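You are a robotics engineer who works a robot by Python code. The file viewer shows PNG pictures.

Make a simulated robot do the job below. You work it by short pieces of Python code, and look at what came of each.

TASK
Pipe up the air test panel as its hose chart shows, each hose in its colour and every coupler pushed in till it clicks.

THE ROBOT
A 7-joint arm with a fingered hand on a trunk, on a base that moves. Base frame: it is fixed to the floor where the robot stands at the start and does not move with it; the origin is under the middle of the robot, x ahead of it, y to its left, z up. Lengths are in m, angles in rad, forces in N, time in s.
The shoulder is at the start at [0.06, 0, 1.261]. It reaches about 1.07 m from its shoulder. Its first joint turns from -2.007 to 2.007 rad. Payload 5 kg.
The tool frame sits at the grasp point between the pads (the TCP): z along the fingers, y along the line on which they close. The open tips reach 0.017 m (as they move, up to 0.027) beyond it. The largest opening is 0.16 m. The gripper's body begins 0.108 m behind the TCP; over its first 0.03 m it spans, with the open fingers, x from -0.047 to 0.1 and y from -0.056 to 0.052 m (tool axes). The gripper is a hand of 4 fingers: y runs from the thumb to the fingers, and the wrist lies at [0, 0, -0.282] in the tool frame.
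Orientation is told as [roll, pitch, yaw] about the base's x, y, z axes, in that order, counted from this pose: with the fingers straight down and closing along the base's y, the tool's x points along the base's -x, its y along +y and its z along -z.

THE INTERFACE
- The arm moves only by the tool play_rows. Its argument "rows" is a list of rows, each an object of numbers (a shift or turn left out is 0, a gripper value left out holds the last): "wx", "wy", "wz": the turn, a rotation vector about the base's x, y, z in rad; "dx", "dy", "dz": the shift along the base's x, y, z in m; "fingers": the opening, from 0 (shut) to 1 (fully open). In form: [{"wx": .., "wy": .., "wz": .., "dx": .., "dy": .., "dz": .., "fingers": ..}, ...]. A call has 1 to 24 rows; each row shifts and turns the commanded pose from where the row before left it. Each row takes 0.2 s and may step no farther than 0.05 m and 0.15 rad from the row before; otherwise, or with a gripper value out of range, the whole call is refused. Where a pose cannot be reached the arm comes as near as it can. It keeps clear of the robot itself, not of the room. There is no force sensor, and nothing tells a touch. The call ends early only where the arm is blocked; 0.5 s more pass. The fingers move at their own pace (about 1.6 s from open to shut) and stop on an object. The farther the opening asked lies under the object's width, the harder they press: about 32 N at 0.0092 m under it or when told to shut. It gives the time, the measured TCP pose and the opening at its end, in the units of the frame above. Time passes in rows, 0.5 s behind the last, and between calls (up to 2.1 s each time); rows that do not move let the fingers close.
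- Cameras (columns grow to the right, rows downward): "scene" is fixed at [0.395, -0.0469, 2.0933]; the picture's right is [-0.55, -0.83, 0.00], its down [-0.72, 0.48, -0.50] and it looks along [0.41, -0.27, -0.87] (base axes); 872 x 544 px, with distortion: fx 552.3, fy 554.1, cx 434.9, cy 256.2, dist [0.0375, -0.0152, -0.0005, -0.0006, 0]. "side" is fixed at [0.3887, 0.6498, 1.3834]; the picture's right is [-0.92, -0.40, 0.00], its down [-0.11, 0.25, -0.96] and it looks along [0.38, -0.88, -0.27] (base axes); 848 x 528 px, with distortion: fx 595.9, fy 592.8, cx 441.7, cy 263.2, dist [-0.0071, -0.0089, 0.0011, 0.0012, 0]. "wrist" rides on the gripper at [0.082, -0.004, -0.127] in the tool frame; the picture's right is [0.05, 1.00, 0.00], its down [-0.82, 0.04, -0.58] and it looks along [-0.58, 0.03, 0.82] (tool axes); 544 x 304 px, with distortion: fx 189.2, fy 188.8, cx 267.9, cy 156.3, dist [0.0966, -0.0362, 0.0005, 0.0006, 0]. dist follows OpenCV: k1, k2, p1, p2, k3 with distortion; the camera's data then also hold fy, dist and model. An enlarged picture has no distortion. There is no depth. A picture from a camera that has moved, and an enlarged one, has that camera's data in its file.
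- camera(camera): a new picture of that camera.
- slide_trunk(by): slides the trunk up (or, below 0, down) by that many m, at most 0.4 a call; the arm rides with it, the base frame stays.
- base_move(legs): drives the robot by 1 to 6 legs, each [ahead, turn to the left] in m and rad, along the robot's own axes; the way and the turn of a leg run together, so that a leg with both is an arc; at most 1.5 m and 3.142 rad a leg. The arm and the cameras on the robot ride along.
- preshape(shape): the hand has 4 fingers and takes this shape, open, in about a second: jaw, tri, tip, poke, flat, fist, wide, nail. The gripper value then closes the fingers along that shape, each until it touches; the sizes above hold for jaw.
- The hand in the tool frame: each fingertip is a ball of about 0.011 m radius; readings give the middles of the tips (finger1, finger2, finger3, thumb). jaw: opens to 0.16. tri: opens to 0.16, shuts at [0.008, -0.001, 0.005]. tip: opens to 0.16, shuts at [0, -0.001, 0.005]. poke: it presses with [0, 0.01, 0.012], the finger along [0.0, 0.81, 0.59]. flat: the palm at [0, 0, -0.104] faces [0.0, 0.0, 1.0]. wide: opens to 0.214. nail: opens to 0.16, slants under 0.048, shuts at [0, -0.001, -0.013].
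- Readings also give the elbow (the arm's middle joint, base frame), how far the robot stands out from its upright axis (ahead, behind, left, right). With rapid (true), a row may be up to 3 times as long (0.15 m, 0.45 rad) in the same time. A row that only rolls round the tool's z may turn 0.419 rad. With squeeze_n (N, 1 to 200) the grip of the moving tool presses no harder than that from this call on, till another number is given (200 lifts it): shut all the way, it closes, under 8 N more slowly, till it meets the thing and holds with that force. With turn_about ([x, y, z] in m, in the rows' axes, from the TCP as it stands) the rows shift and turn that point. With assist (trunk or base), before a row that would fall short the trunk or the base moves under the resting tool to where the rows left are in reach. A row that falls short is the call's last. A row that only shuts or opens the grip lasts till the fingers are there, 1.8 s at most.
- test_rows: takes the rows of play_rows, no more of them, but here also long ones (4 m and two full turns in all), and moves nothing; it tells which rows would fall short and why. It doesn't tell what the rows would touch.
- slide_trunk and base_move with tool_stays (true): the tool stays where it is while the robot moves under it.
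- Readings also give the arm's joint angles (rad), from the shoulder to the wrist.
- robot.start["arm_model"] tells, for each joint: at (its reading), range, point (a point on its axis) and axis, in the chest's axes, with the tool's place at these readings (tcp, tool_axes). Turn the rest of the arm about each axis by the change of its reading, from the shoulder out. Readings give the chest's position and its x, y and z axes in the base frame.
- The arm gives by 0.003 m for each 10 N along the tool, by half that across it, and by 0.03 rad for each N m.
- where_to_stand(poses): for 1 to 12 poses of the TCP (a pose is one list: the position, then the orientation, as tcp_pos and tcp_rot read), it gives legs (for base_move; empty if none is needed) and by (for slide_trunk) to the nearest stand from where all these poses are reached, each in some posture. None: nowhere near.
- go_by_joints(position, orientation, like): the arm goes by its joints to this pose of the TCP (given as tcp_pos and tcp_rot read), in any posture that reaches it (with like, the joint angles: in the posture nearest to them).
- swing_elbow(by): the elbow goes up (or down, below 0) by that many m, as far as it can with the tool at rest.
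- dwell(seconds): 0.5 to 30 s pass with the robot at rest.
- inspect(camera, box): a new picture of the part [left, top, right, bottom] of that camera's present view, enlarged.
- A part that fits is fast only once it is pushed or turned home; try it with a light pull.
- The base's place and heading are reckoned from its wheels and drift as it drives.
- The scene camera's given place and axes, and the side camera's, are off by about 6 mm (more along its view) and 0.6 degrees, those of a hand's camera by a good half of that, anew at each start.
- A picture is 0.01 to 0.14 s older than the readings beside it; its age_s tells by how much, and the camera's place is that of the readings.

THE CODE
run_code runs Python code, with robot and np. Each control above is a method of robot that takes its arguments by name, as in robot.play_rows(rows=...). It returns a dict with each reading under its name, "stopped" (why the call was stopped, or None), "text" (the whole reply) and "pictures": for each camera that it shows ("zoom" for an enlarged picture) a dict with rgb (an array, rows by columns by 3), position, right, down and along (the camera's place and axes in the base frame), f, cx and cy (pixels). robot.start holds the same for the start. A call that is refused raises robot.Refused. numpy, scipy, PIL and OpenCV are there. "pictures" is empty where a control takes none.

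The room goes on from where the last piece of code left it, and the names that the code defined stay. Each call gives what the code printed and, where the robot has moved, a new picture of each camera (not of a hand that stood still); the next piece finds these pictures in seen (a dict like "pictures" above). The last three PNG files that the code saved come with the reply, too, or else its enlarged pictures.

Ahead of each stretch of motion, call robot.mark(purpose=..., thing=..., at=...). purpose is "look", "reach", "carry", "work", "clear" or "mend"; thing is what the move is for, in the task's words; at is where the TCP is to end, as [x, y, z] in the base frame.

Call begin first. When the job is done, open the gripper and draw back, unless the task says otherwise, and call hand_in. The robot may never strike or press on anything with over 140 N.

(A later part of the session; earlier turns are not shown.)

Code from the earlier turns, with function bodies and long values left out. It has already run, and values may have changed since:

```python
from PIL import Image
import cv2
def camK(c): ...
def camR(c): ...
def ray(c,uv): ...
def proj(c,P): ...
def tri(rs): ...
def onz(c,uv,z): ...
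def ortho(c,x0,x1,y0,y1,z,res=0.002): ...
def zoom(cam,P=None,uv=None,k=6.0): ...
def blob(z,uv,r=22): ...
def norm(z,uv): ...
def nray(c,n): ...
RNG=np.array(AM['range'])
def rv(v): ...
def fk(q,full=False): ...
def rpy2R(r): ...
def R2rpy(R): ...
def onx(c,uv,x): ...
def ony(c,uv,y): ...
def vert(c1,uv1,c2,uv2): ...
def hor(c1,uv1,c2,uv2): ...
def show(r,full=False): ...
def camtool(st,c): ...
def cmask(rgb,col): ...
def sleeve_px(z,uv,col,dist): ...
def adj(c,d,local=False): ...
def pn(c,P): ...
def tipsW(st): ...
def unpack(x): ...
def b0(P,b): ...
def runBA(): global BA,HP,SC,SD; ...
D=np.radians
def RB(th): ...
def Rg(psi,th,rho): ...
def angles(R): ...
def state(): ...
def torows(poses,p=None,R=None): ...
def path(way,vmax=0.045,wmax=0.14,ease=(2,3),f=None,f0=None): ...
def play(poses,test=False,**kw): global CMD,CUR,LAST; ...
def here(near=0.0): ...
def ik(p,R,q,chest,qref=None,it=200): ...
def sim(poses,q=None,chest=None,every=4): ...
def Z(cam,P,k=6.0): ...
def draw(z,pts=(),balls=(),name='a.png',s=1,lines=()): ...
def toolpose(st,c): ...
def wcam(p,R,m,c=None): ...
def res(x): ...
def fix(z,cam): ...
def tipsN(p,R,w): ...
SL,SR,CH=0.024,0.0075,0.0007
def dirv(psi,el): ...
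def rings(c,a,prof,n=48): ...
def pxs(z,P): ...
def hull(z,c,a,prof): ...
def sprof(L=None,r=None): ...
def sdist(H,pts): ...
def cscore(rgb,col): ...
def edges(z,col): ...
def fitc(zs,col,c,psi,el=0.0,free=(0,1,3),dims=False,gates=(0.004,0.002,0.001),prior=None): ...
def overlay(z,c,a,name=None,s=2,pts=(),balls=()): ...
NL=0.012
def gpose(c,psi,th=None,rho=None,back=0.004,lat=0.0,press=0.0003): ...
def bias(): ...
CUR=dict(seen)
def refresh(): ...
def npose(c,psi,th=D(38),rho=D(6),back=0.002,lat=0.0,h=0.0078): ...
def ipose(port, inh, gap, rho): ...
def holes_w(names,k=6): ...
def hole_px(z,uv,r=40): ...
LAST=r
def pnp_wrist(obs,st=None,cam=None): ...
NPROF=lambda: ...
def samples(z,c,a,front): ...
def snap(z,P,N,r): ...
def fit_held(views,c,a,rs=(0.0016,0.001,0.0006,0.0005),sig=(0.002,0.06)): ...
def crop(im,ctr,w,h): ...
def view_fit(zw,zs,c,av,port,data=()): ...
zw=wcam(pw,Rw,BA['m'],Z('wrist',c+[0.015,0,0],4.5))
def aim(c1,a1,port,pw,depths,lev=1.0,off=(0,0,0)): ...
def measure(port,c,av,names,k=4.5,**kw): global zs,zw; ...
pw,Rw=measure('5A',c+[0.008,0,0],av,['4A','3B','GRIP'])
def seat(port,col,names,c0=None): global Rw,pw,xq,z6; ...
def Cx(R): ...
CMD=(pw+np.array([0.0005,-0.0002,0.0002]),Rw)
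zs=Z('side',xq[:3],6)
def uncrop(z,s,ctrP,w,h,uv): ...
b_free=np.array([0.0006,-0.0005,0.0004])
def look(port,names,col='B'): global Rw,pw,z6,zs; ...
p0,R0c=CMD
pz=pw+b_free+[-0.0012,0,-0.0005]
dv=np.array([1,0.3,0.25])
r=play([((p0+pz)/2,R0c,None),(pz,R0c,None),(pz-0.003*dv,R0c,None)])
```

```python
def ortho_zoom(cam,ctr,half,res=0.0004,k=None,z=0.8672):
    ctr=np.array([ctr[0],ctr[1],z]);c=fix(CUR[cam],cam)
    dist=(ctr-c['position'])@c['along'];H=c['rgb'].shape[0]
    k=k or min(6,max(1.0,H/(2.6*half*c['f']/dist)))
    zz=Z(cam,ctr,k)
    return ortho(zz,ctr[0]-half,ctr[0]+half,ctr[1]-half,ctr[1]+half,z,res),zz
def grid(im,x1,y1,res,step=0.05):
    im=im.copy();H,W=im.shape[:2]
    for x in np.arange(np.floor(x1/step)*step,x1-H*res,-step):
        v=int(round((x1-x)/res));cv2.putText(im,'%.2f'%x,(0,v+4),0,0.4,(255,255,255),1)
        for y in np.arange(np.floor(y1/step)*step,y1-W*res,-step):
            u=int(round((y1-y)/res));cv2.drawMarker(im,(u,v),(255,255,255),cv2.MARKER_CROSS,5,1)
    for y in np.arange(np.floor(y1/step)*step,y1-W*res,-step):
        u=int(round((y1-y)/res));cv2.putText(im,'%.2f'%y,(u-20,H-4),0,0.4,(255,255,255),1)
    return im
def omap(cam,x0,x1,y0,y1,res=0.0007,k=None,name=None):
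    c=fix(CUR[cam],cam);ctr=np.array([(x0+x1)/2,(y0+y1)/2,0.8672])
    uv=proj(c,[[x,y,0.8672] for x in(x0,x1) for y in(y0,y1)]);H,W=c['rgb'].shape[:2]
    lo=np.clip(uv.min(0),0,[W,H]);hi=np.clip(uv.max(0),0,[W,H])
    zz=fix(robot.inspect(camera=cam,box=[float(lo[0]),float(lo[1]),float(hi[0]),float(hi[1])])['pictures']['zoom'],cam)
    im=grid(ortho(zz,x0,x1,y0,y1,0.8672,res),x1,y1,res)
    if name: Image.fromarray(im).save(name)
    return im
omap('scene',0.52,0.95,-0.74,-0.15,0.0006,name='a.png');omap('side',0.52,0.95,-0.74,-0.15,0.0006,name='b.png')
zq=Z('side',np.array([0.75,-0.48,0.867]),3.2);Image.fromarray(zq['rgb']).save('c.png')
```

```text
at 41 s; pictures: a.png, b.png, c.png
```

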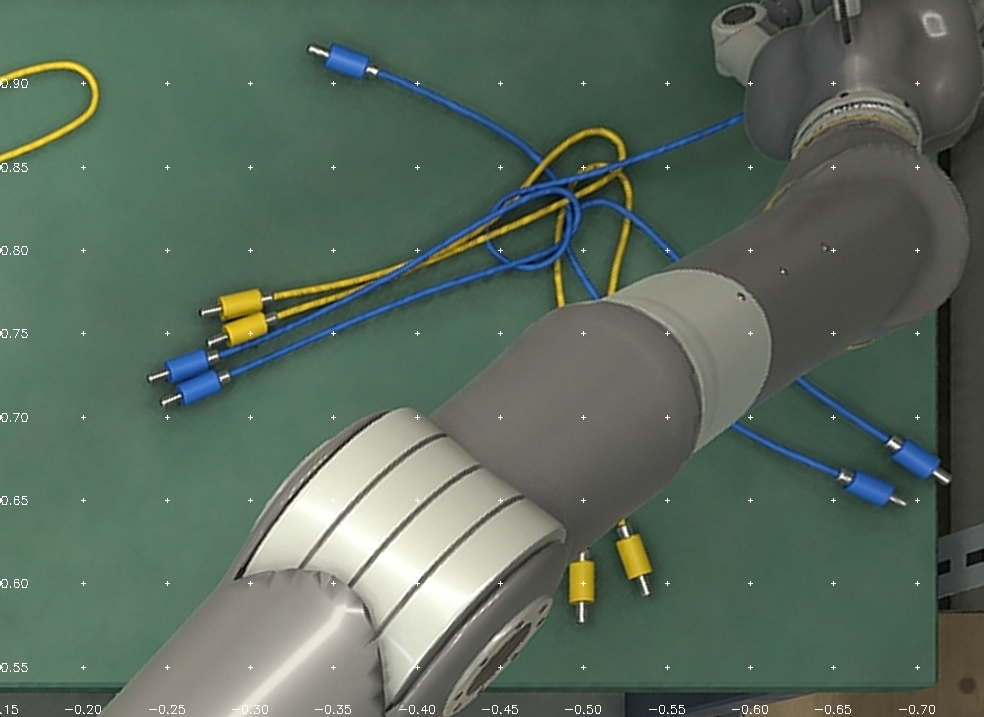

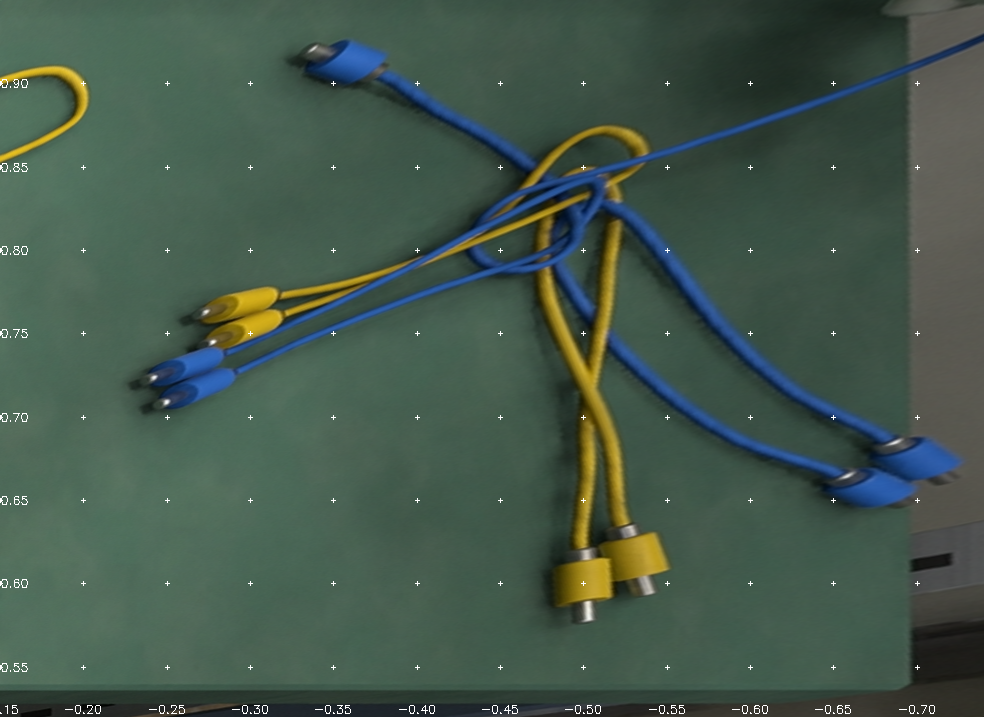

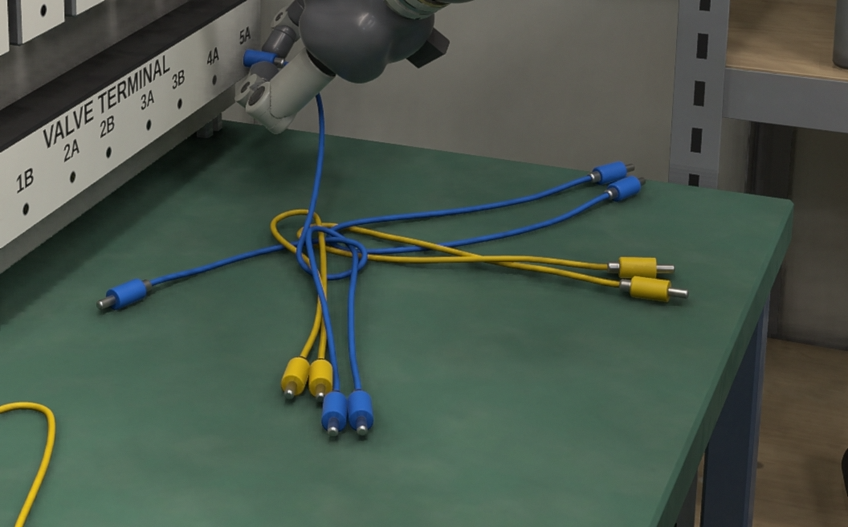

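```python
def locate(col,xy,psi,cams=('scene','side')):
    c=np.array([xy[0],xy[1],0.8674]);zs_=[Z(k,c,6) for k in cams]
    x,e,n=fitc(zs_,col,c,psi,gates=(0.004,0.002,0.0012))
    Image.fromarray(np.hstack([crop(overlay(z,x[:3],dirv(x[3],x[4]),None,2),pxs(z,x[:3])[0]*2,500,500) for z in zs_])).save('a.png')
    print('coupler',x[:3],np.degrees(x[3]),e,n);return x
xc=locate('B',(0.675,-0.698),D(-126))
OPEN=0.022/0.16
def hover(c,psi,back=0.022,up=0.028,**kw):
    g,a,d=npose(c,psi,**kw);return g-back*d+[0,0,up],a
def release(back=0.028):
    p,R=CMD;pz=pw+b_free
    return [(pz,R,OPEN),(pz,R,OPEN)],pz
h,ha=hover(xc[:3],D(-117))
rel,pz=release();a0=here()[1]
way=[(pz,a0),(pz+[-0.03,0.004,0.008],a0),(np.array([0.80,-0.64,0.975]),np.array([D(-55),D(40),D(15)])),(h,ha)]
ps=rel+path(way,f=OPEN,ease=(2,3));print(len(ps))
q=sim(ps,every=3);play(ps,test=True);
```

```text
coupler [ 0.6746 -0.6987  0.8674] -123.69022420028132 0.00015390443809599786 [169, 121]
21
0 [ 0.73  1.39 -0.3   0.86 -1.12 -0.57  2.34] 0.0 elbow [ 0.53 -0.27  1.3 ] wrist [ 0.72 -0.55  1.09]
3 [ 0.75  1.27 -0.27  1.09 -0.99 -0.62  2.15] 0.0 elbow [ 0.52 -0.27  1.34] wrist [ 0.68 -0.54  1.1 ]
6 [ 0.65  1.11 -0.3   1.31 -0.84 -0.28  2.16] 0.0001 elbow [ 0.53 -0.23  1.4 ] wrist [ 0.69 -0.49  1.15]
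9 [ 0.62  1.07 -0.26  1.3  -0.8   0.12  2.25] 0.0 elbow [ 0.54 -0.22  1.42] wrist [ 0.73 -0.46  1.17]
12 [ 0.56  1.09 -0.33  1.24 -0.69  0.41  2.41] 0.0 elbow [ 0.55 -0.2   1.41] wrist [ 0.75 -0.46  1.18]
15 [ 0.55  1.2  -0.4   1.08 -0.6   0.7   2.57] 0.0 elbow [ 0.56 -0.21  1.37] wrist [ 0.77 -0.48  1.17]
18 [ 0.6   1.4  -0.46  0.78 -0.56  1.05  2.69] 0.0 elbow [ 0.56 -0.23  1.29] wrist [ 0.78 -0.52  1.13]
20 [ 0.64  1.48 -0.48  0.63 -0.55  1.18  2.7 ] 0.0 elbow [ 0.55 -0.25  1.26] wrist [ 0.78 -0.53  1.12]
every row is in reach
fingertips at the last pose, as now bent (base frame): [[0.588, -0.657, 0.922], [0.675, -0.663, 0.908], [0.607, -0.613, 0.886], [0.702, -0.676, 0.907]]
at 41 s; pictures: scene, wrist, side, a.png
```

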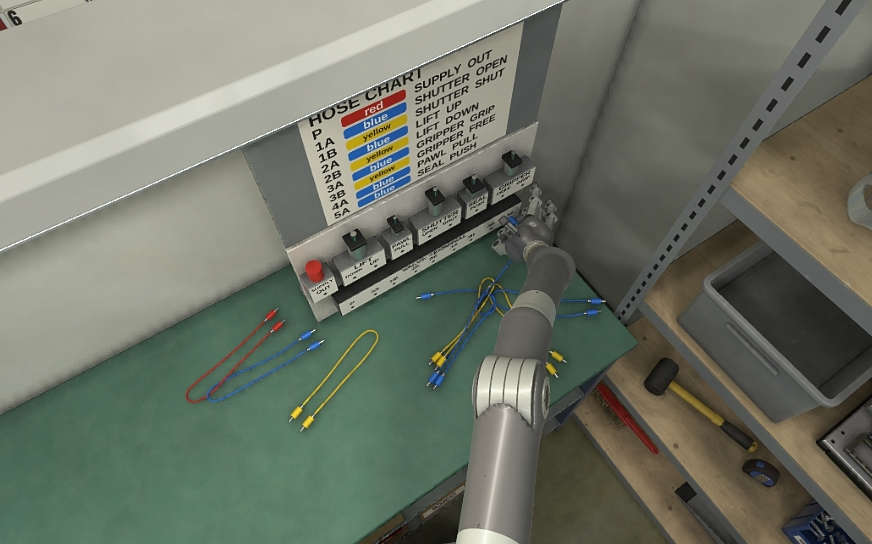

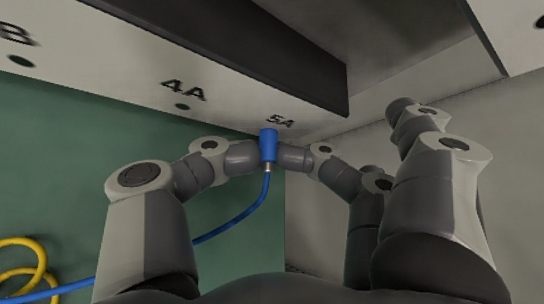

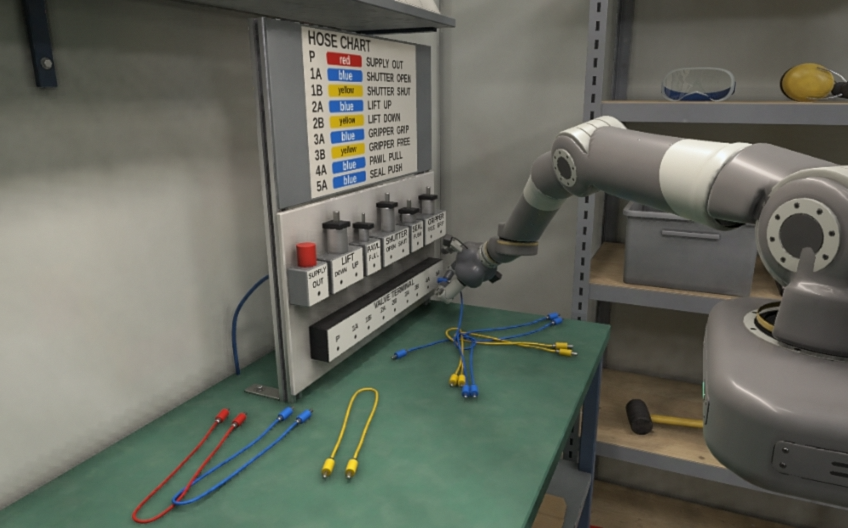

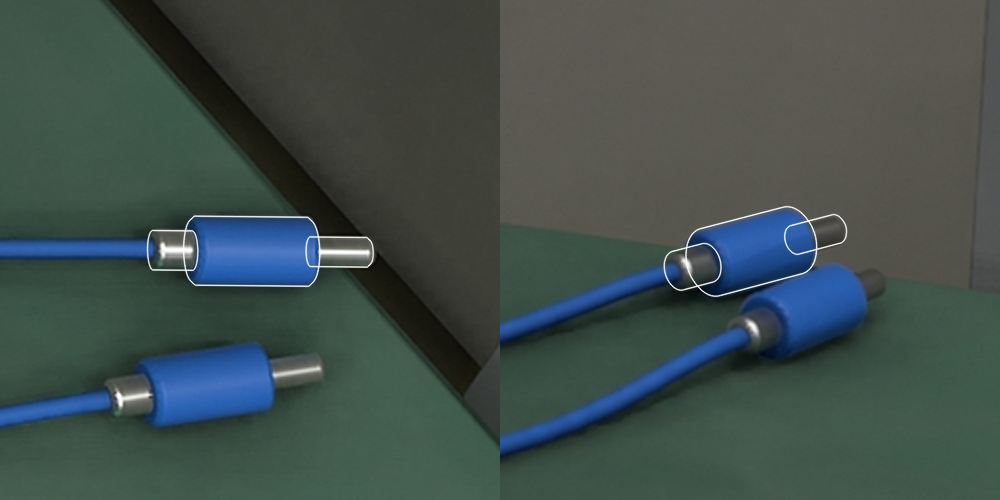

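```python
h,ha=hover(xc[:3],D(-121))
way=[(pz,a0),(pz+[-0.03,0.004,0.010],a0),(np.array([0.81,-0.64,0.995]),np.array([D(-55),D(40),D(15)])),(h+[0,0,0.10],ha)]
ps=path(way,f=OPEN,ease=(2,2))
robot.mark(purpose='clear',thing='blue hose coupler in 5A',at=(pz+[-0.03,0.004,0.01]).tolist())
r=play(rel[:1])
robot.mark(purpose='reach',thing='second blue hose coupler',at=[0.675,-0.698,0.868])
r=play(ps);show(r)
def trunk(by,stay=False):
    global LAST,CMD
    r=robot.slide_trunk(by=by,tool_stays=stay) if stay else robot.slide_trunk(by=by);LAST=r
    if not stay: CMD=(CMD[0]+[0,0,by],CMD[1])
    show(r)
trunk(-0.10);refresh()
p,R=toolpose(LAST,CUR['wrist']);print('cmd-meas',(CMD[0]-p)*1000)
def wloc(col,c,psi,k=4,others=()):
    z=Z('wrist',c,k);x,e,n=fitc([z],col,c,psi,gates=(0.004,0.002,0.001))
    print('coupler',x[:3],np.degrees(x[3]),e,n)
    overlay(z,x[:3],dirv(x[3],x[4]),'a.png');return x,z
xw,z=wloc('B',xc[:3],xc[3])
x2,e,n=fitc([z],'B',np.array([0.658,-0.671,0.8674]),D(-115));print(x2)
```

```text
t 45.9 stop None tcp [ 0.6849 -0.6774  0.9978] rot [0.131 0.652 1.101] w 0.0229
 tips [[0.03, 0.1244, -0.0154], [0.0002, 0.0226, -0.0129], [-0.0296, 0.1247, -0.0146], [0.0001, -0.0237, -0.0149]]
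 q [0.695, 1.332, -0.309, 0.614, -0.787, 1.393, 2.644] elbow [0.5416, -0.2538, 1.3197] chest [0.192, -0.0001, 1.2629]
t 47.8 stop None tcp [ 0.6844 -0.6757  0.898 ] rot [0.131 0.651 1.107] w 0.0229
 tips [[0.03, 0.1244, -0.0154], [0.0002, 0.0226, -0.0129], [-0.0296, 0.1247, -0.0146], [0.0001, -0.0237, -0.0149]]
 q [0.695, 1.332, -0.312, 0.614, -0.785, 1.391, 2.642] elbow [0.5414, -0.255, 1.2186] chest [0.1913, 0.0004, 1.1624]
cmd-meas [ 1.9813 -0.8932 -1.0854]
coupler [ 0.6739 -0.6983  0.8674] -123.96665374522075 3.969334167661151e-05 [286]
[ 0.6566 -0.6705  0.8674 -1.9844  0.      0.024   0.007 ]
at 48 s; pictures: scene, wrist, side, a.png
```

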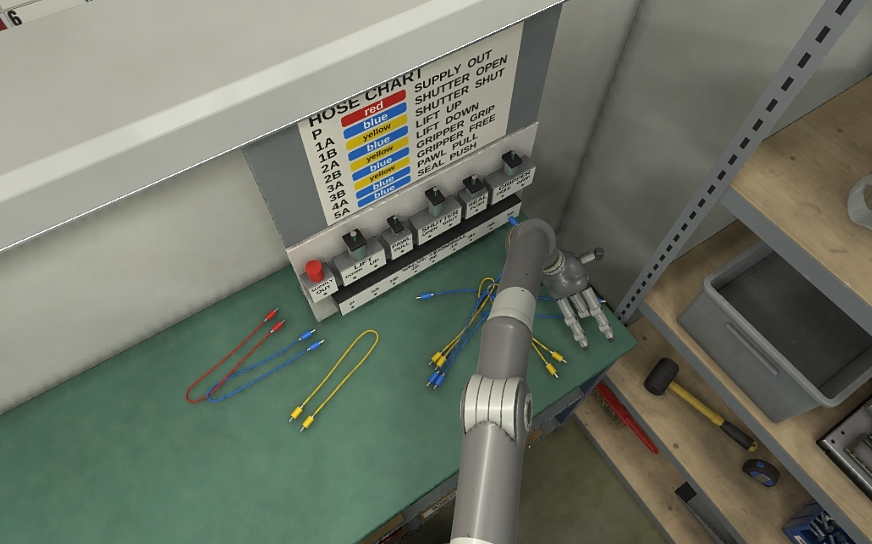

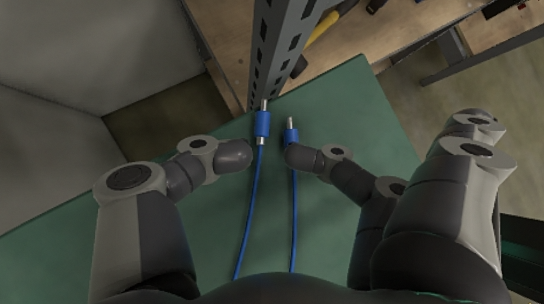

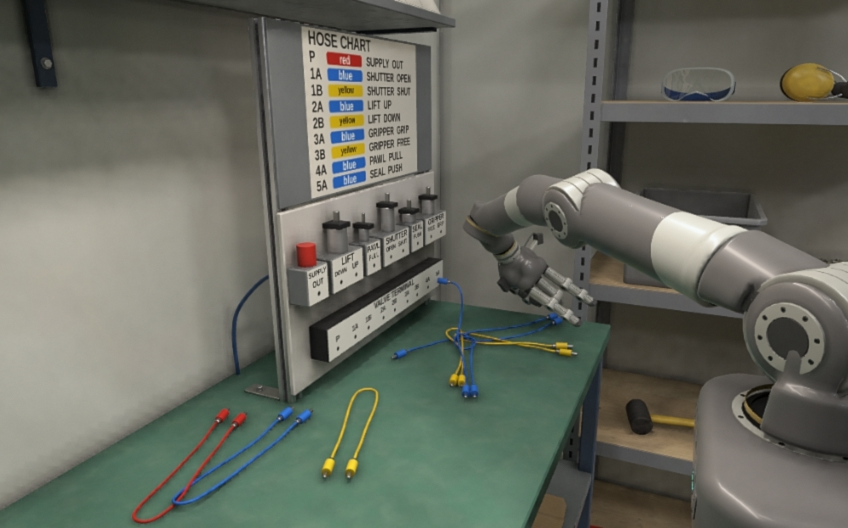

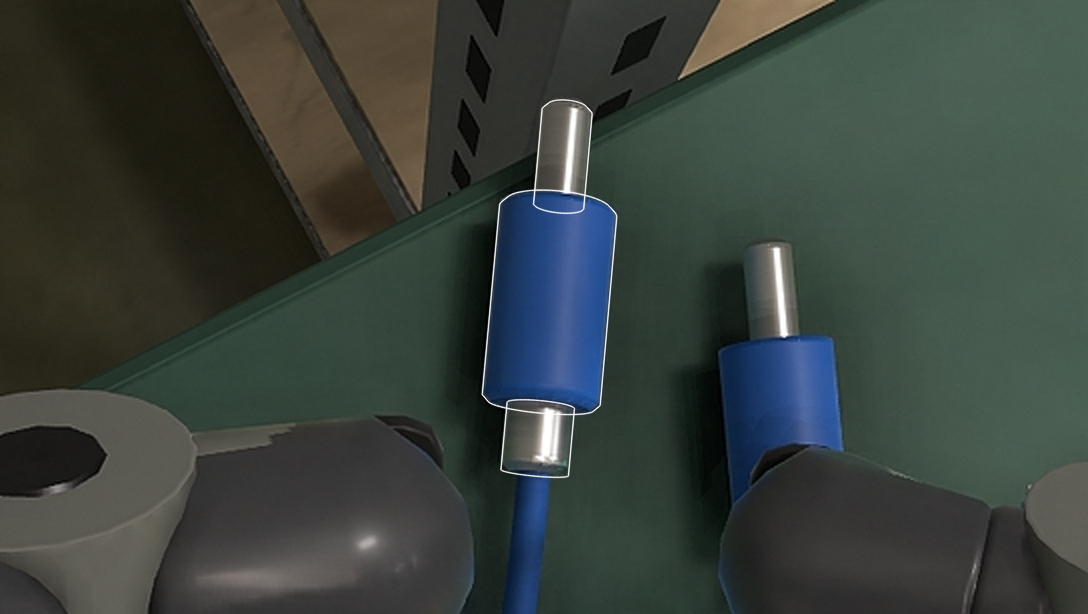

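```python
def approach(xw,psi=None,back0=0.028,lat=0.0,back=0.0015,h=0.0066,f=None,vm=0.012,**kw):
    p,R=toolpose(LAST,CUR['wrist']);b=CMD[0]-p
    g,a,d=npose(xw[:3],xw[3] if psi is None else psi,back=back,lat=lat,h=h,**kw);g=g+b
    h0=here(a[0])
    ps=path([h0,(g-back0*d+[0,0,0.003],a),(g-0.3*back0*d+[0,0,0.0012],a),(g,a)],vmax=vm,ease=(1,3),f=f)
    return ps,g
def check(xw,col,k=4.5):
    refresh();p,R=toolpose(LAST,CUR['wrist'])
    x,z=wloc(col,xw[:3],xw[3],k);print('in hand mm',R.T@(x[:3]-p)*1000,R.T@dirv(x[3],0),'tcp z',p[2],'cmd-meas',(CMD[0]-p)*1000,np.degrees(angles(R)))
    return x,(R.T@(x[:3]-p),R.T@dirv(x[3],0))
ps,g=approach(xw,lat=0.002);print(len(ps));q=sim(ps)
r=play(ps);show(r)
xw,inh=check(xw,'B',3.5)
```

```text
7
0 [ 0.69  1.37 -0.32  0.55 -0.79  1.43  2.63] 0.0 elbow [ 0.54 -0.26  1.2 ] wrist [ 0.8  -0.54  1.11]
3 [ 0.75  1.57 -0.35  0.2  -0.82  1.63  2.53] 0.0011 elbow [ 0.52 -0.27  1.13] wrist [ 0.8  -0.55  1.09]
4 [ 0.76  1.57 -0.34  0.2  -0.82  1.62  2.53] 0.0023 elbow [ 0.52 -0.28  1.13] wrist [ 0.8  -0.56  1.09]
5 [ 0.76  1.54 -0.32  0.26 -0.82  1.57  2.55] 0.0037 elbow [ 0.52 -0.28  1.14] wrist [ 0.8  -0.57  1.09]
6 [ 0.77  1.53 -0.31  0.28 -0.83  1.56  2.56] 0.0046 elbow [ 0.52 -0.28  1.14] wrist [ 0.79 -0.57  1.09]
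t 50.3 stop None tcp [ 0.6751 -0.6952  0.8681] rot [0.132 0.658 1.062] w 0.0221
 tips [[0.03, 0.1244, -0.0154], [-0.0008, 0.0204, -0.0117], [-0.0296, 0.1247, -0.0146], [0.0001, -0.0237, -0.0149]]
 q [0.808, 1.573, -0.044, 0.169, -1.134, 1.658, 2.513] elbow [0.5165, -0.2789, 1.1163] chest [0.1908, 0.0004, 1.1571]
coupler [ 0.6742 -0.6989  0.8674] -123.92041500075648 3.6604915919827196e-05 [326]
in hand mm [ 1.6489 -1.6305  2.708 ] [ 0.789  -0.0008  0.6144] tcp z 0.8686874911229829 cmd-meas [ 2.9646 -2.8784 -2.1729] [-123.9647   37.91      5.9916]
at 51 s; pictures: scene, wrist, side, a.png
```

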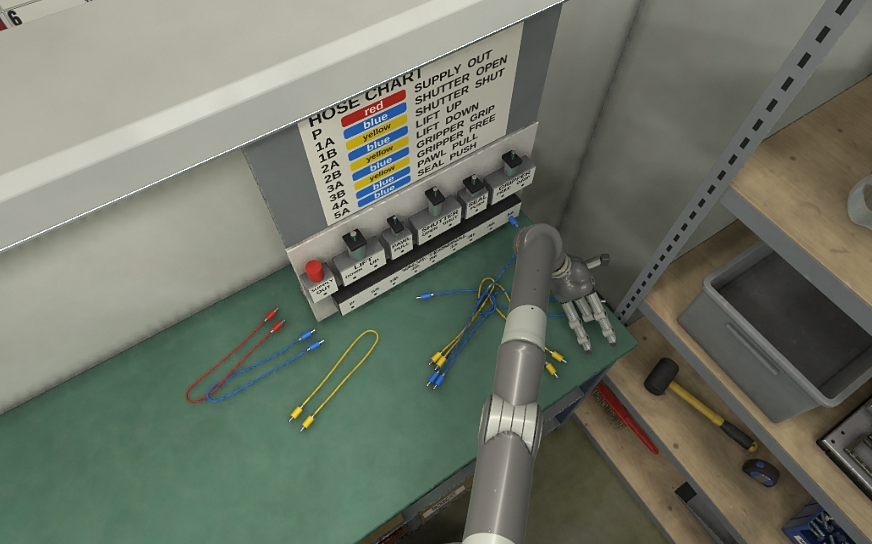

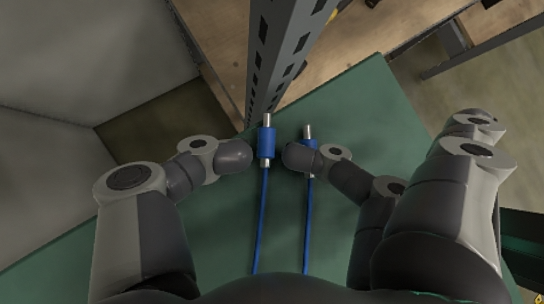

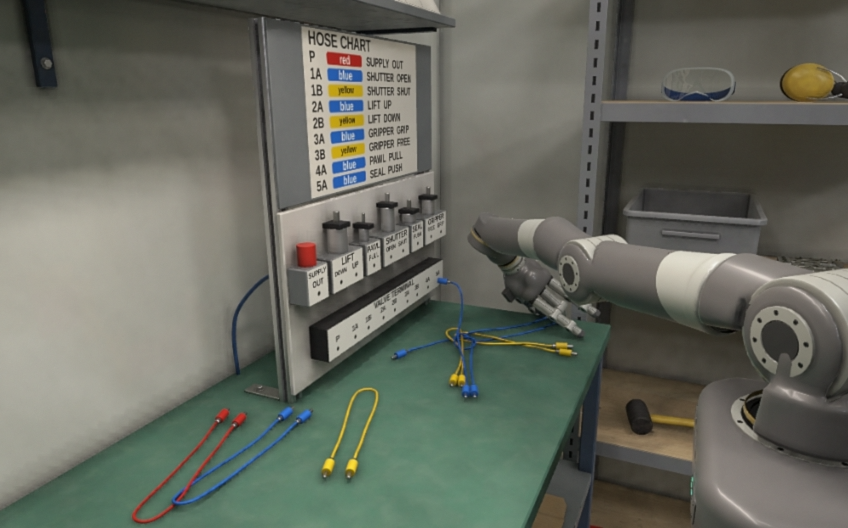

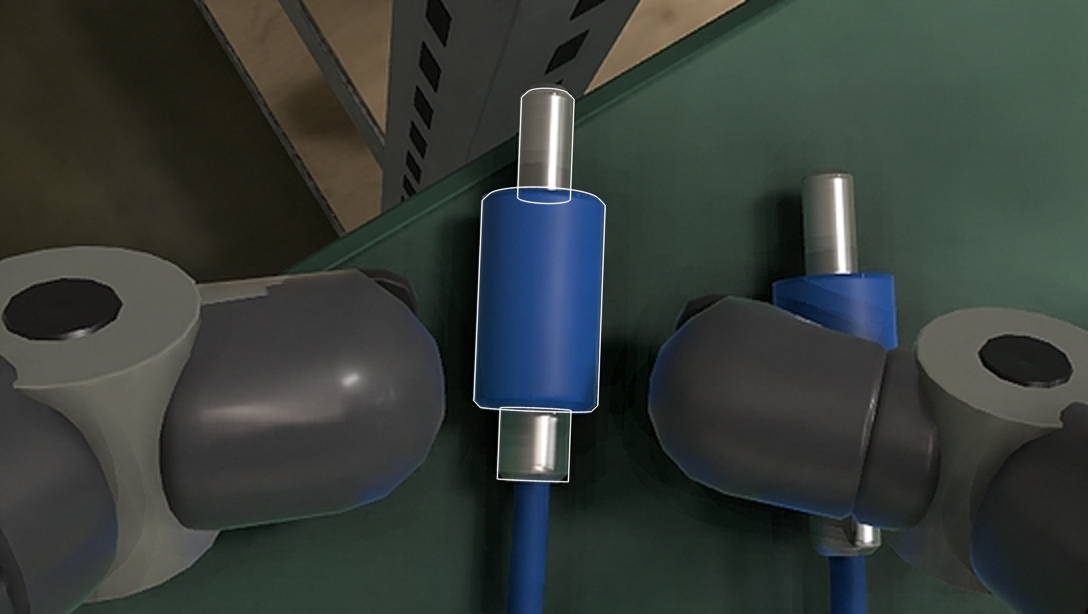

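```python
def resync():
    global CMD
    p,R=toolpose(LAST,CUR['wrist']);CMD=(p+np.array([0.0005,-0.0002,0.0002]),R)
def shut(n=5):
    r=play([(CMD[0],CMD[1],0.0)],squeeze_n=n);print('width',r['width'],'t',r['time']);return r
RL=D(35)
shut();resync()
inh=(inh[0]*[1,0,1]+[0,-0.0021,0],inh[1])
g,a=ipose('4A',inh,0.012,RL);p0,a0=here(D(-120))
way=[(p0,a0),(p0+[-0.003,0.006,0.022],a0),(np.array([0.77,-0.64,0.94]),np.array([D(-60),D(38),D(18)])),(g+[-0.045,0,0.003],a),(g,a)]
ps=path(way,ease=(3,4));print(len(ps));q=sim(ps,every=3)
```

```text
width 0.0056 t 52.1
22
0 [ 0.81  1.61 -0.06  0.06 -1.15  1.73  2.44] 0.0 elbow [ 0.52 -0.28  1.1 ] wrist [ 0.79 -0.56  1.1 ]
1 [ 0.9   1.91 -0.35  0.03 -1.42  2.58  1.7 ] 0.3905 elbow [ 0.46 -0.28  0.99] wrist [ 0.79 -0.55  1.12]
2 [ 0.98  1.88 -0.57  0.03 -1.53  2.86  1.27] 0.4483 elbow [ 0.43 -0.31  1.01] wrist [ 0.79 -0.54  1.13]
3 [ 1.07  1.82 -0.76  0.03 -1.46  2.86  0.9 ] 0.4934 elbow [ 0.4  -0.33  1.04] wrist [ 0.78 -0.52  1.14]
4 [ 1.12  1.73 -0.91  0.03 -1.38  2.86  0.6 ] 0.5322 elbow [ 0.39 -0.35  1.07] wrist [ 0.78 -0.51  1.14]
5 [ 1.15  1.67 -0.99  0.03 -1.33  2.86  0.34] 0.5658 elbow [ 0.38 -0.36  1.1 ] wrist [ 0.77 -0.49  1.15]
6 [ 1.16  1.62 -1.03  0.03 -1.31  2.86  0.1 ] 0.5951 elbow [ 0.37 -0.37  1.12] wrist [ 0.77 -0.48  1.15]
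7 [ 1.17  1.59 -1.02  0.03 -1.3   2.86 -0.12] 0.6219 elbow [ 0.37 -0.37  1.13] wrist [ 0.76 -0.47  1.15]
8 [ 1.18  1.57 -1.    0.03 -1.3   2.86 -0.35] 0.647 elbow [ 0.37 -0.37  1.14] wrist [ 0.75 -0.47  1.15]
9 [ 1.19  1.55 -0.97  0.03 -1.29  2.86 -0.57] 0.6705 elbow [ 0.36 -0.37  1.14] wrist [ 0.75 -0.46  1.15]
10 [ 1.21  1.54 -0.93  0.03 -1.29  2.86 -0.8 ] 0.6921 elbow [ 0.36 -0.37  1.15] wrist [ 0.74 -0.45  1.15]
11 [ 1.22  1.53 -0.88  0.03 -1.29  2.86 -1.03] 0.7116 elbow [ 0.35 -0.37  1.15] wrist [ 0.73 -0.45  1.15]
12 [ 1.24  1.53 -0.83  0.03 -1.29  2.86 -1.27] 0.7294 elbow [ 0.35 -0.38  1.15] wrist [ 0.72 -0.44  1.15]
13 [ 1.26  1.54 -0.76  0.03 -1.29  2.86 -1.52] 0.7456 elbow [ 0.34 -0.38  1.14] wrist [ 0.71 -0.44  1.15]
14 [ 1.28  1.55 -0.68  0.03 -1.28  2.86 -1.77] 0.7599 elbow [ 0.34 -0.38  1.13] wrist [ 0.7  -0.44  1.14]
15 [ 1.31  1.59 -0.59  0.03 -1.28  2.86 -2.02] 0.7722 elbow [ 0.33 -0.38  1.12] wrist [ 0.69 -0.44  1.14]
16 [ 1.33  1.64 -0.48  0.03 -1.28  2.86 -2.27] 0.7824 elbow [ 0.32 -0.38  1.1 ] wrist [ 0.68 -0.44  1.14]
17 [ 1.35  1.71 -0.36  0.03 -1.27  2.86 -2.52] 0.791 elbow [ 0.32 -0.37  1.07] wrist [ 0.68 -0.44  1.13]
18 [ 1.34  1.81 -0.23  0.03 -1.27  2.86 -2.72] 0.8035 elbow [ 0.33 -0.36  1.03] wrist [ 0.69 -0.45  1.13]
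19 [ 1.31  1.88 -0.14  0.03 -1.28  2.86 -2.76] 0.8235 elbow [ 0.34 -0.35  1.  ] wrist [ 0.71 -0.45  1.13]
20 [ 1.28  1.93 -0.08  0.03 -1.29  2.86 -2.79] 0.8388 elbow [ 0.35 -0.33  0.98] wrist [ 0.73 -0.45  1.13]
21 [ 1.27  1.96 -0.04  0.03 -1.29  2.86 -2.81] 0.8475 elbow [ 0.35 -0.33  0.97] wrist [ 0.74 -0.45  1.13]
at 52 s; pictures: scene, wrist, side
```

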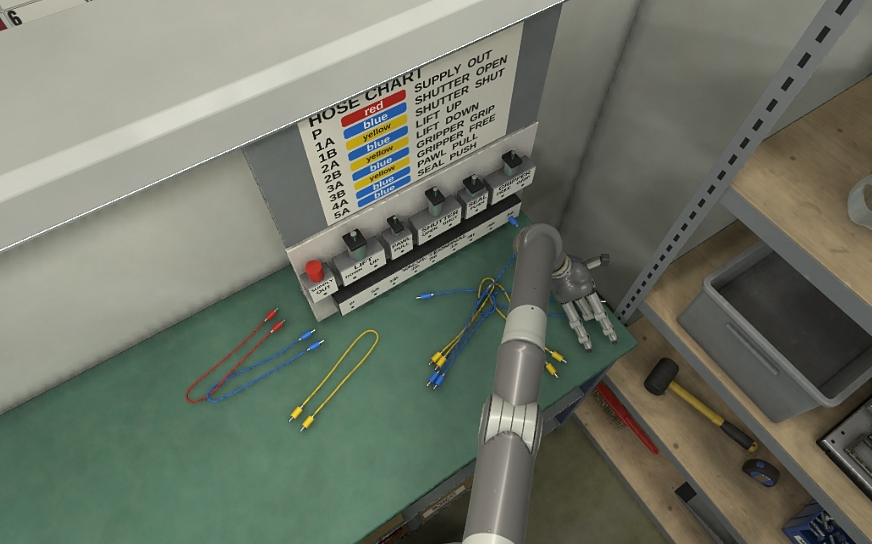

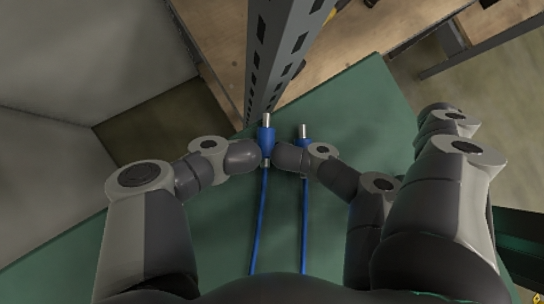

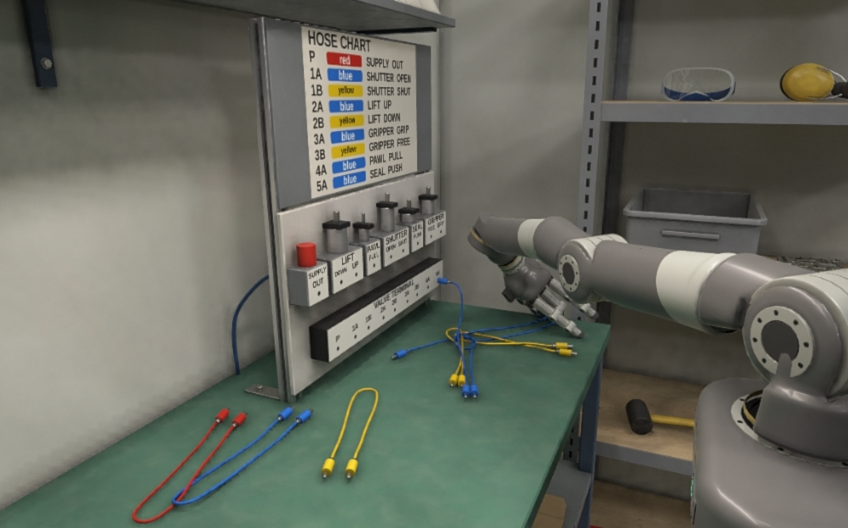

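```python
RNG[3,0]=0.3
q=sim(ps,every=3);play(ps,test=True);
```

```text
0 [ 0.8   1.47 -0.03  0.34 -1.13  1.59  2.59] 0.0 elbow [ 0.52 -0.28  1.16] wrist [ 0.79 -0.56  1.1 ]
3 [ 0.78  1.18  0.02  0.83 -1.14  1.29  2.66] 0.0 elbow [ 0.52 -0.26  1.27] wrist [ 0.78 -0.52  1.14]
6 [ 0.79  1.04  0.08  1.09 -1.19  1.    2.57] 0.0 elbow [ 0.5  -0.25  1.32] wrist [ 0.77 -0.48  1.15]
9 [ 0.82  0.95  0.13  1.26 -1.27  0.73  2.44] 0.0 elbow [ 0.48 -0.24  1.35] wrist [ 0.75 -0.46  1.15]
12 [ 0.85  0.88  0.15  1.41 -1.38  0.47  2.35] 0.0 elbow [ 0.47 -0.24  1.37] wrist [ 0.72 -0.44  1.15]
15 [ 0.83  0.83  0.07  1.52 -1.73  0.14  2.55] 0.0001 elbow [ 0.46 -0.23  1.39] wrist [ 0.69 -0.44  1.14]
18 [ 1.08  0.9   0.41  1.5  -2.35  0.12  2.66] 0.0 elbow [ 0.42 -0.28  1.37] wrist [ 0.69 -0.45  1.13]
21 [ 0.84  0.95  0.16  1.34 -2.18 -0.01  2.73] 0.0 elbow [ 0.48 -0.25  1.35] wrist [ 0.74 -0.45  1.13]
would fall short: row 2, 3, 4, 5, 6, 7, 8, 9, 10, 11, 12, 13, 14, 15, 16, 17, 18, 19, 20, 21, 22 (row 2: joint 4 at its end (1 is at the shoulder); short by 0.011 m and 0.017 rad; another posture of the arm reaches the last pose; with assist the robot looks for a place from which the rows are in reach)
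fingertips at the last pose, as now bent (base frame): [[0.931, -0.656, 1.027], [0.903, -0.581, 0.959], [0.882, -0.679, 1.001], [0.901, -0.556, 0.944]]
at 52 s; pictures: scene, wrist, side
```

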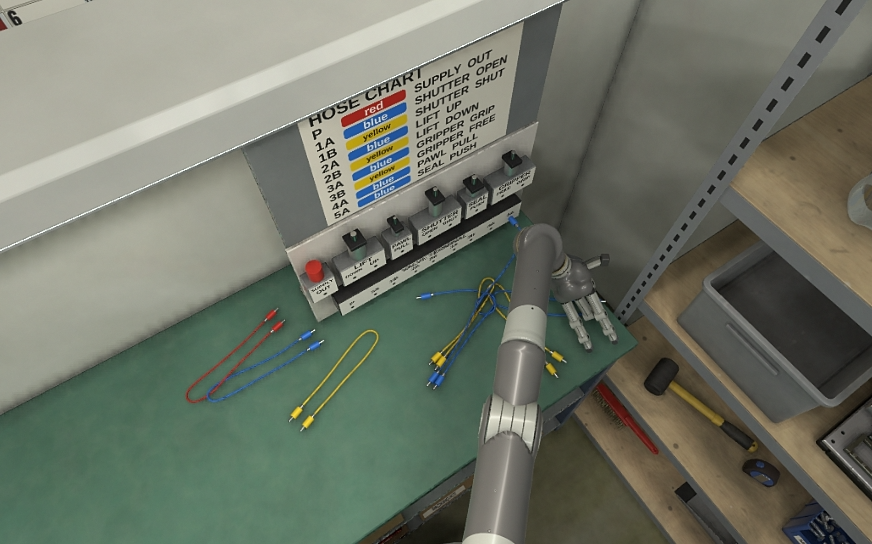

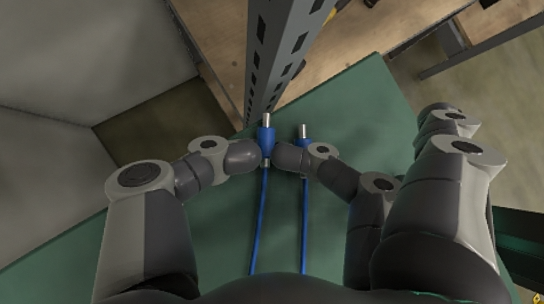

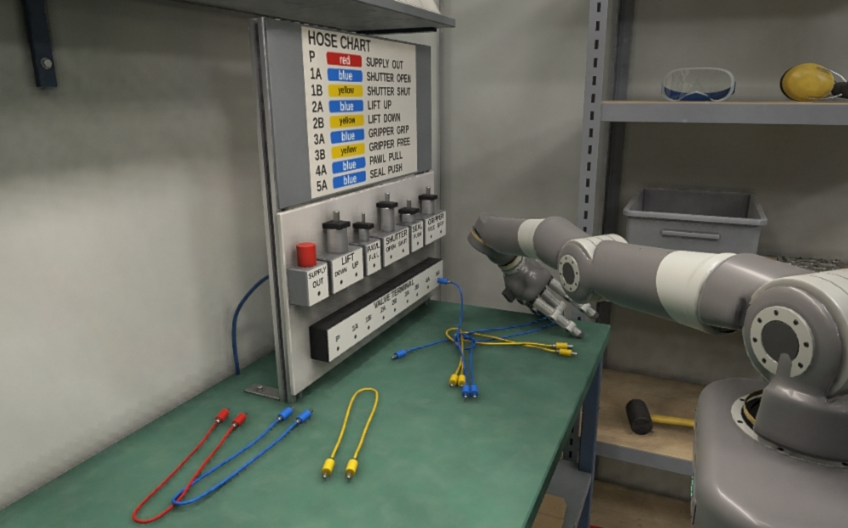

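```python
chest=np.array(LAST['chest position'])+[0,0,0.09]
gs=g+[-0.04,0,0.003];Rs_=Rg(*a)
for seed in ([0.45,1.2,-0.5,1.3,-1.0,-0.55,2.5],[0.7,1.1,-0.2,1.3,-1.0,-0.5,2.3]):
    qt,e=ik(gs,Rs_,seed,chest);print(qt,e)
    qq,e=ik(g+[0.022,0,0],Rs_,qt,chest);print(' at depth',qq,e)
qa=np.array(LAST['joint angles'])
for t in np.linspace(0,1,9):
    P,Q=fk(qa+(qt-qa)*t);P=P+chest;T=P+np.array(LAST['fingertips'])@Q.T
    print(round(t,2),P,np.degrees(angles(Q)).round(0),'max x',T[:,0].max().round(3),'min z',T[:,2].min().round(3),'min y',T[:,1].min().round(3))
```

```text
[ 0.3773  1.1556 -0.6382  1.4248 -0.7655 -0.5702  2.1589] 6.493087140860108e-06
 at depth [ 0.4018  1.2239 -0.5737  1.2077 -1.0071 -0.42    2.3472] 1.9726892353274248e-05
[ 0.5211  1.0812 -0.4043  1.4248 -0.7759 -0.4356  1.906 ] 4.9715380159979594e-05
 at depth [ 0.5613  1.1563 -0.28    1.208  -1.0456 -0.2523  2.0544] 8.193705173021988e-05
0.0 [ 0.671  -0.6958  0.9586] [-124.   38.    6.] max x 0.691 min z 0.96 min y -0.699
0.12 [ 0.7057 -0.718   0.9604] [-107.   42.   11.] max x 0.726 min z 0.967 min y -0.715
0.25 [ 0.7435 -0.7296  0.9598] [-91.  44.  17.] max x 0.763 min z 0.964 min y -0.746
0.38 [ 0.7806 -0.7297  0.9569] [-75.  44.  22.] max x 0.797 min z 0.959 min y -0.772
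0.5 [ 0.8137 -0.7181  0.9525] [-59.  43.  26.] max x 0.826 min z 0.953 min y -0.781
0.62 [ 0.8403 -0.6956  0.9478] [-43.  41.  30.] max x 0.847 min z 0.948 min y -0.772
0.75 [ 0.8588 -0.6632  0.9446] [-28.  39.  32.] max x 0.86 min z 0.944 min y -0.747
0.88 [ 0.8684 -0.6224  0.9446] [-13.  38.  34.] max x 0.87 min z 0.944 min y -0.718
1.0 [ 0.8692 -0.5744  0.9493] [-0. 38. 35.] max x 0.89 min z 0.948 min y -0.678
at 52 s; pictures: none, as the robot has not moved
```

```python
def gojoints(p,R,like):
    global LAST,CMD
    r=robot.go_by_joints(position=[float(v) for v in p],orientation=[float(v) for v in R2rpy(R)],like=[float(v) for v in like]);LAST=r;CMD=(np.array(p),R);show(r);return r
def held(port,col,names,inh,fs=0.8):
    """measure the held coupler before a port"""
    global pw,Rw,zw,zs
    refresh();o=holes_w(names);pw,Rw,s=pnp_wrist(o)
    c=pw+Rw@inh[0];av=Rw@inh[1]
    zw=wcam(pw,Rw,BA['m'],Z('wrist',c+[0.015,0,0],4.5));zs=Z('side',c+[0.02,0,0],6)
    c1,a1,data=fit_held([(zw,0.25),(zs,fs)],c,av)
    print('tip-hole mm',(c1+a1*(SL/2+NL)-HP[port])*1000,'axis',a1,'in hand',Rw.T@(c1-pw)*1000,Rw.T@a1,'cmd-meas',(CMD[0]-pw)*1000,'pnp',np.abs(s.fun).max().round(1))
    view_fit(zw,zs,c1,a1,port);return c1,a1
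robot.mark(purpose='carry',thing='second blue hose coupler to port 4A',at=(g+[0.018,0,0]).tolist())
trunk(0.09)
qt,e=ik(gs,Rs_,[0.45,1.2,-0.5,1.3,-1.0,-0.55,2.5],chest)
gojoints(gs,Rs_,qt)
r=play(path([here(),(g,a)],vmax=0.018,ease=(1,2)));show(r)
c1,a1=held('4A','B',['4A','3B','3A'],inh)
```

```text
t 53.9 stop None tcp [ 0.6747 -0.6966  0.9558] rot [0.123 0.657 1.056] w 0.0051
 tips [[0.0301, 0.1103, -0.0049], [-0.0002, 0.012, -0.0116], [-0.03, 0.1148, -0.007], [-0.0004, -0.0168, -0.013]]
 q [0.808, 1.587, -0.047, 0.148, -1.129, 1.658, 2.512] elbow [0.5172, -0.2793, 1.2052] chest [0.1924, -0.0, 1.248]
t 58.9 stop None tcp [ 0.8696 -0.5755  0.9493] rot [ 0.727  0.528 -2.72 ] w 0.0049
 tips [[0.0301, 0.1103, -0.0049], [-0.0002, 0.012, -0.0116], [-0.0297, 0.1105, -0.0051], [-0.0004, -0.0168, -0.013]]
 q [0.429, 1.131, -0.555, 1.424, -0.766, -0.525, 2.066] elbow [0.5758, -0.1728, 1.3834] chest [0.1918, 0.0004, 1.2502]
t 60.1 stop None tcp [ 0.9087 -0.5757  0.9462] rot [ 0.725  0.528 -2.723] w 0.0049
 tips [[0.0301, 0.1103, -0.0049], [-0.0002, 0.012, -0.0116], [-0.0297, 0.1105, -0.0051], [-0.0004, -0.0168, -0.013]]
 q [0.438, 1.18, -0.52, 1.29, -0.899, -0.433, 2.173] elbow [0.5788, -0.1744, 1.3665] chest [0.1917, 0.0009, 1.2519]
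4A [1.  2.1] | 3B [2.2 2.3] | 3A [1.2 0.6] | 
tip-hole mm [-11.6267  -0.5937   1.2421] axis [0.9949 0.0428 0.0918] in hand [ 1.345  -2.063   4.3186] [0.8462 0.0177 0.5325] cmd-meas [ 0.251   0.7596 -0.2128] pnp 0.3
at 60 s; pictures: scene, wrist, side, a.png
```

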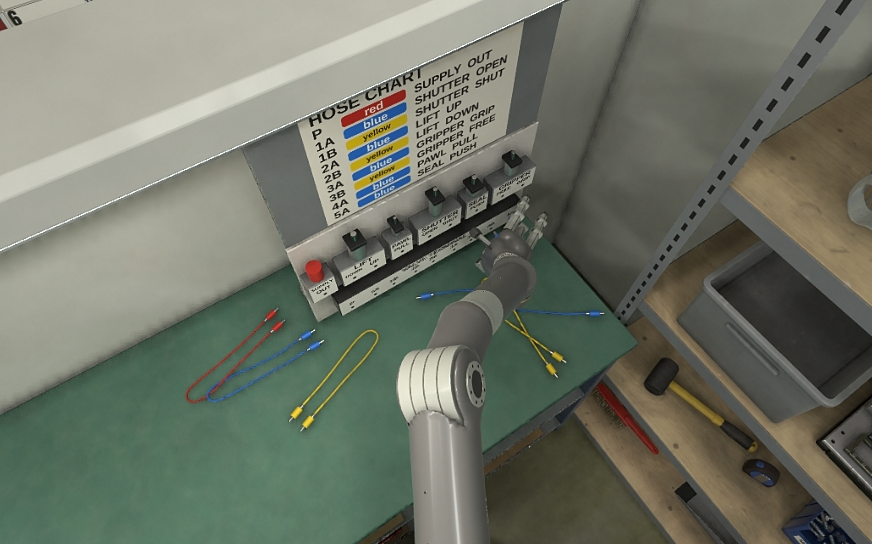

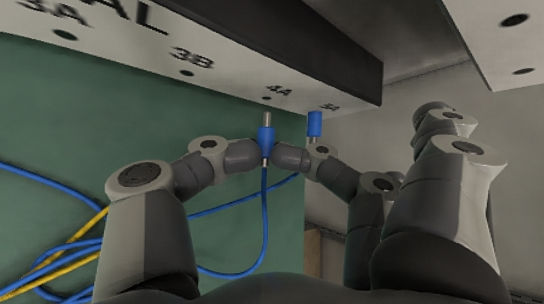

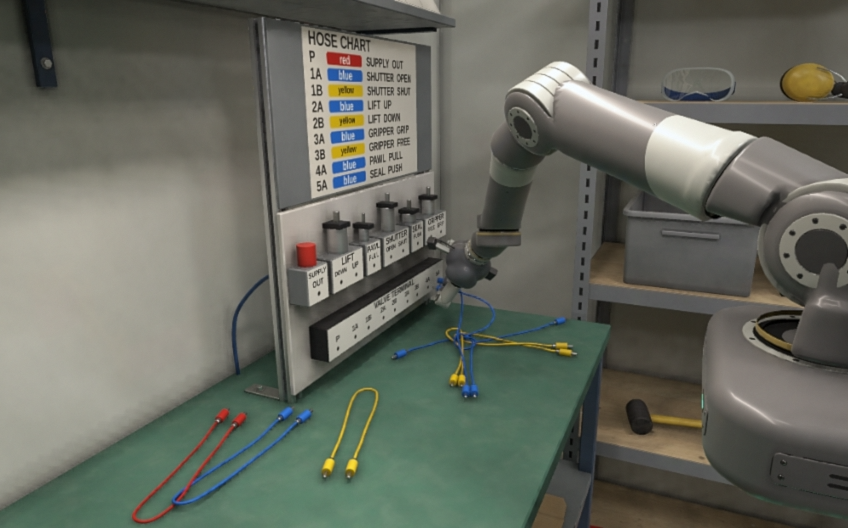

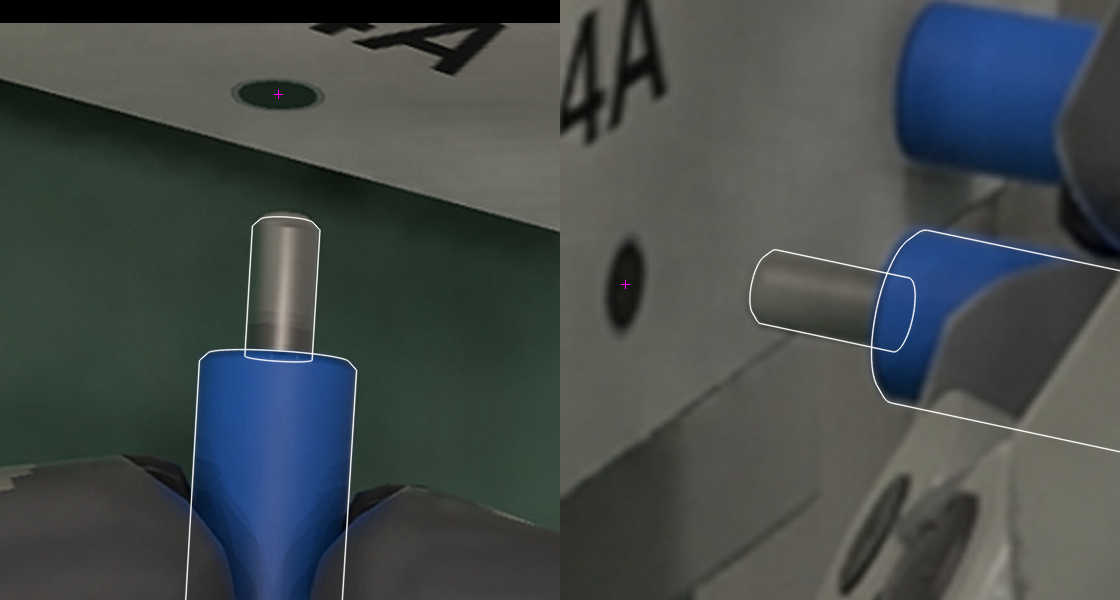

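```python
def start(port,c1,a1,names,lev=0.7):
    global inh,pw,Rw
    gap=(HP[port]-(c1+a1*(SL/2+NL)))[0]
    dp=[d for d in (-0.008,-0.004) if d>-gap+0.002]+[-0.002,0.0,0.003,0.0055,0.0068]
    ps=aim(c1,a1,port,pw,dp,lev=lev);inh=(Rw.T@(c1-pw),Rw.T@a1)
    r=play(ps);show(r)
    pw,Rw=measure(port,c1+[gap+0.004,0,0],a1,names)
    c=pw+Rw@inh[0];av=Rw@inh[1];print('expected tip',(c+av*(SL/2+NL)-HP[port])*1000,'cmd-meas',(CMD[0]-pw)*1000)
    view_fit(zw,zs,c,av,port)
robot.mark(purpose='work',thing='second blue hose coupler into port 4A',at=(CMD[0]+[0.018,0,0]).tolist())
start('4A',c1,a1,['3B','3A','FREE','GRIP'])
```

```text
t 62.0 stop None tcp [ 0.9274 -0.5731  0.9454] rot [ 0.696  0.469 -2.762] w 0.0049
 tips [[0.0301, 0.1103, -0.0049], [-0.0002, 0.012, -0.0116], [-0.0297, 0.1105, -0.0051], [-0.0004, -0.0168, -0.013]]
 q [0.436, 1.192, -0.483, 1.192, -1.318, -0.297, 2.508] elbow [0.5783, -0.1731, 1.3607] chest [0.1909, -0.0011, 1.2492]
3B [8.5 7.3] | 3A [4.1 7.4] | FREE [-0.2  8.1] | GRIP [-0.1  5.6] | 
expected tip [ 7.4156  0.2639 -1.3062] cmd-meas [-0.3664  0.5574  1.0852]
at 62 s; pictures: scene, wrist, side, a.png
```

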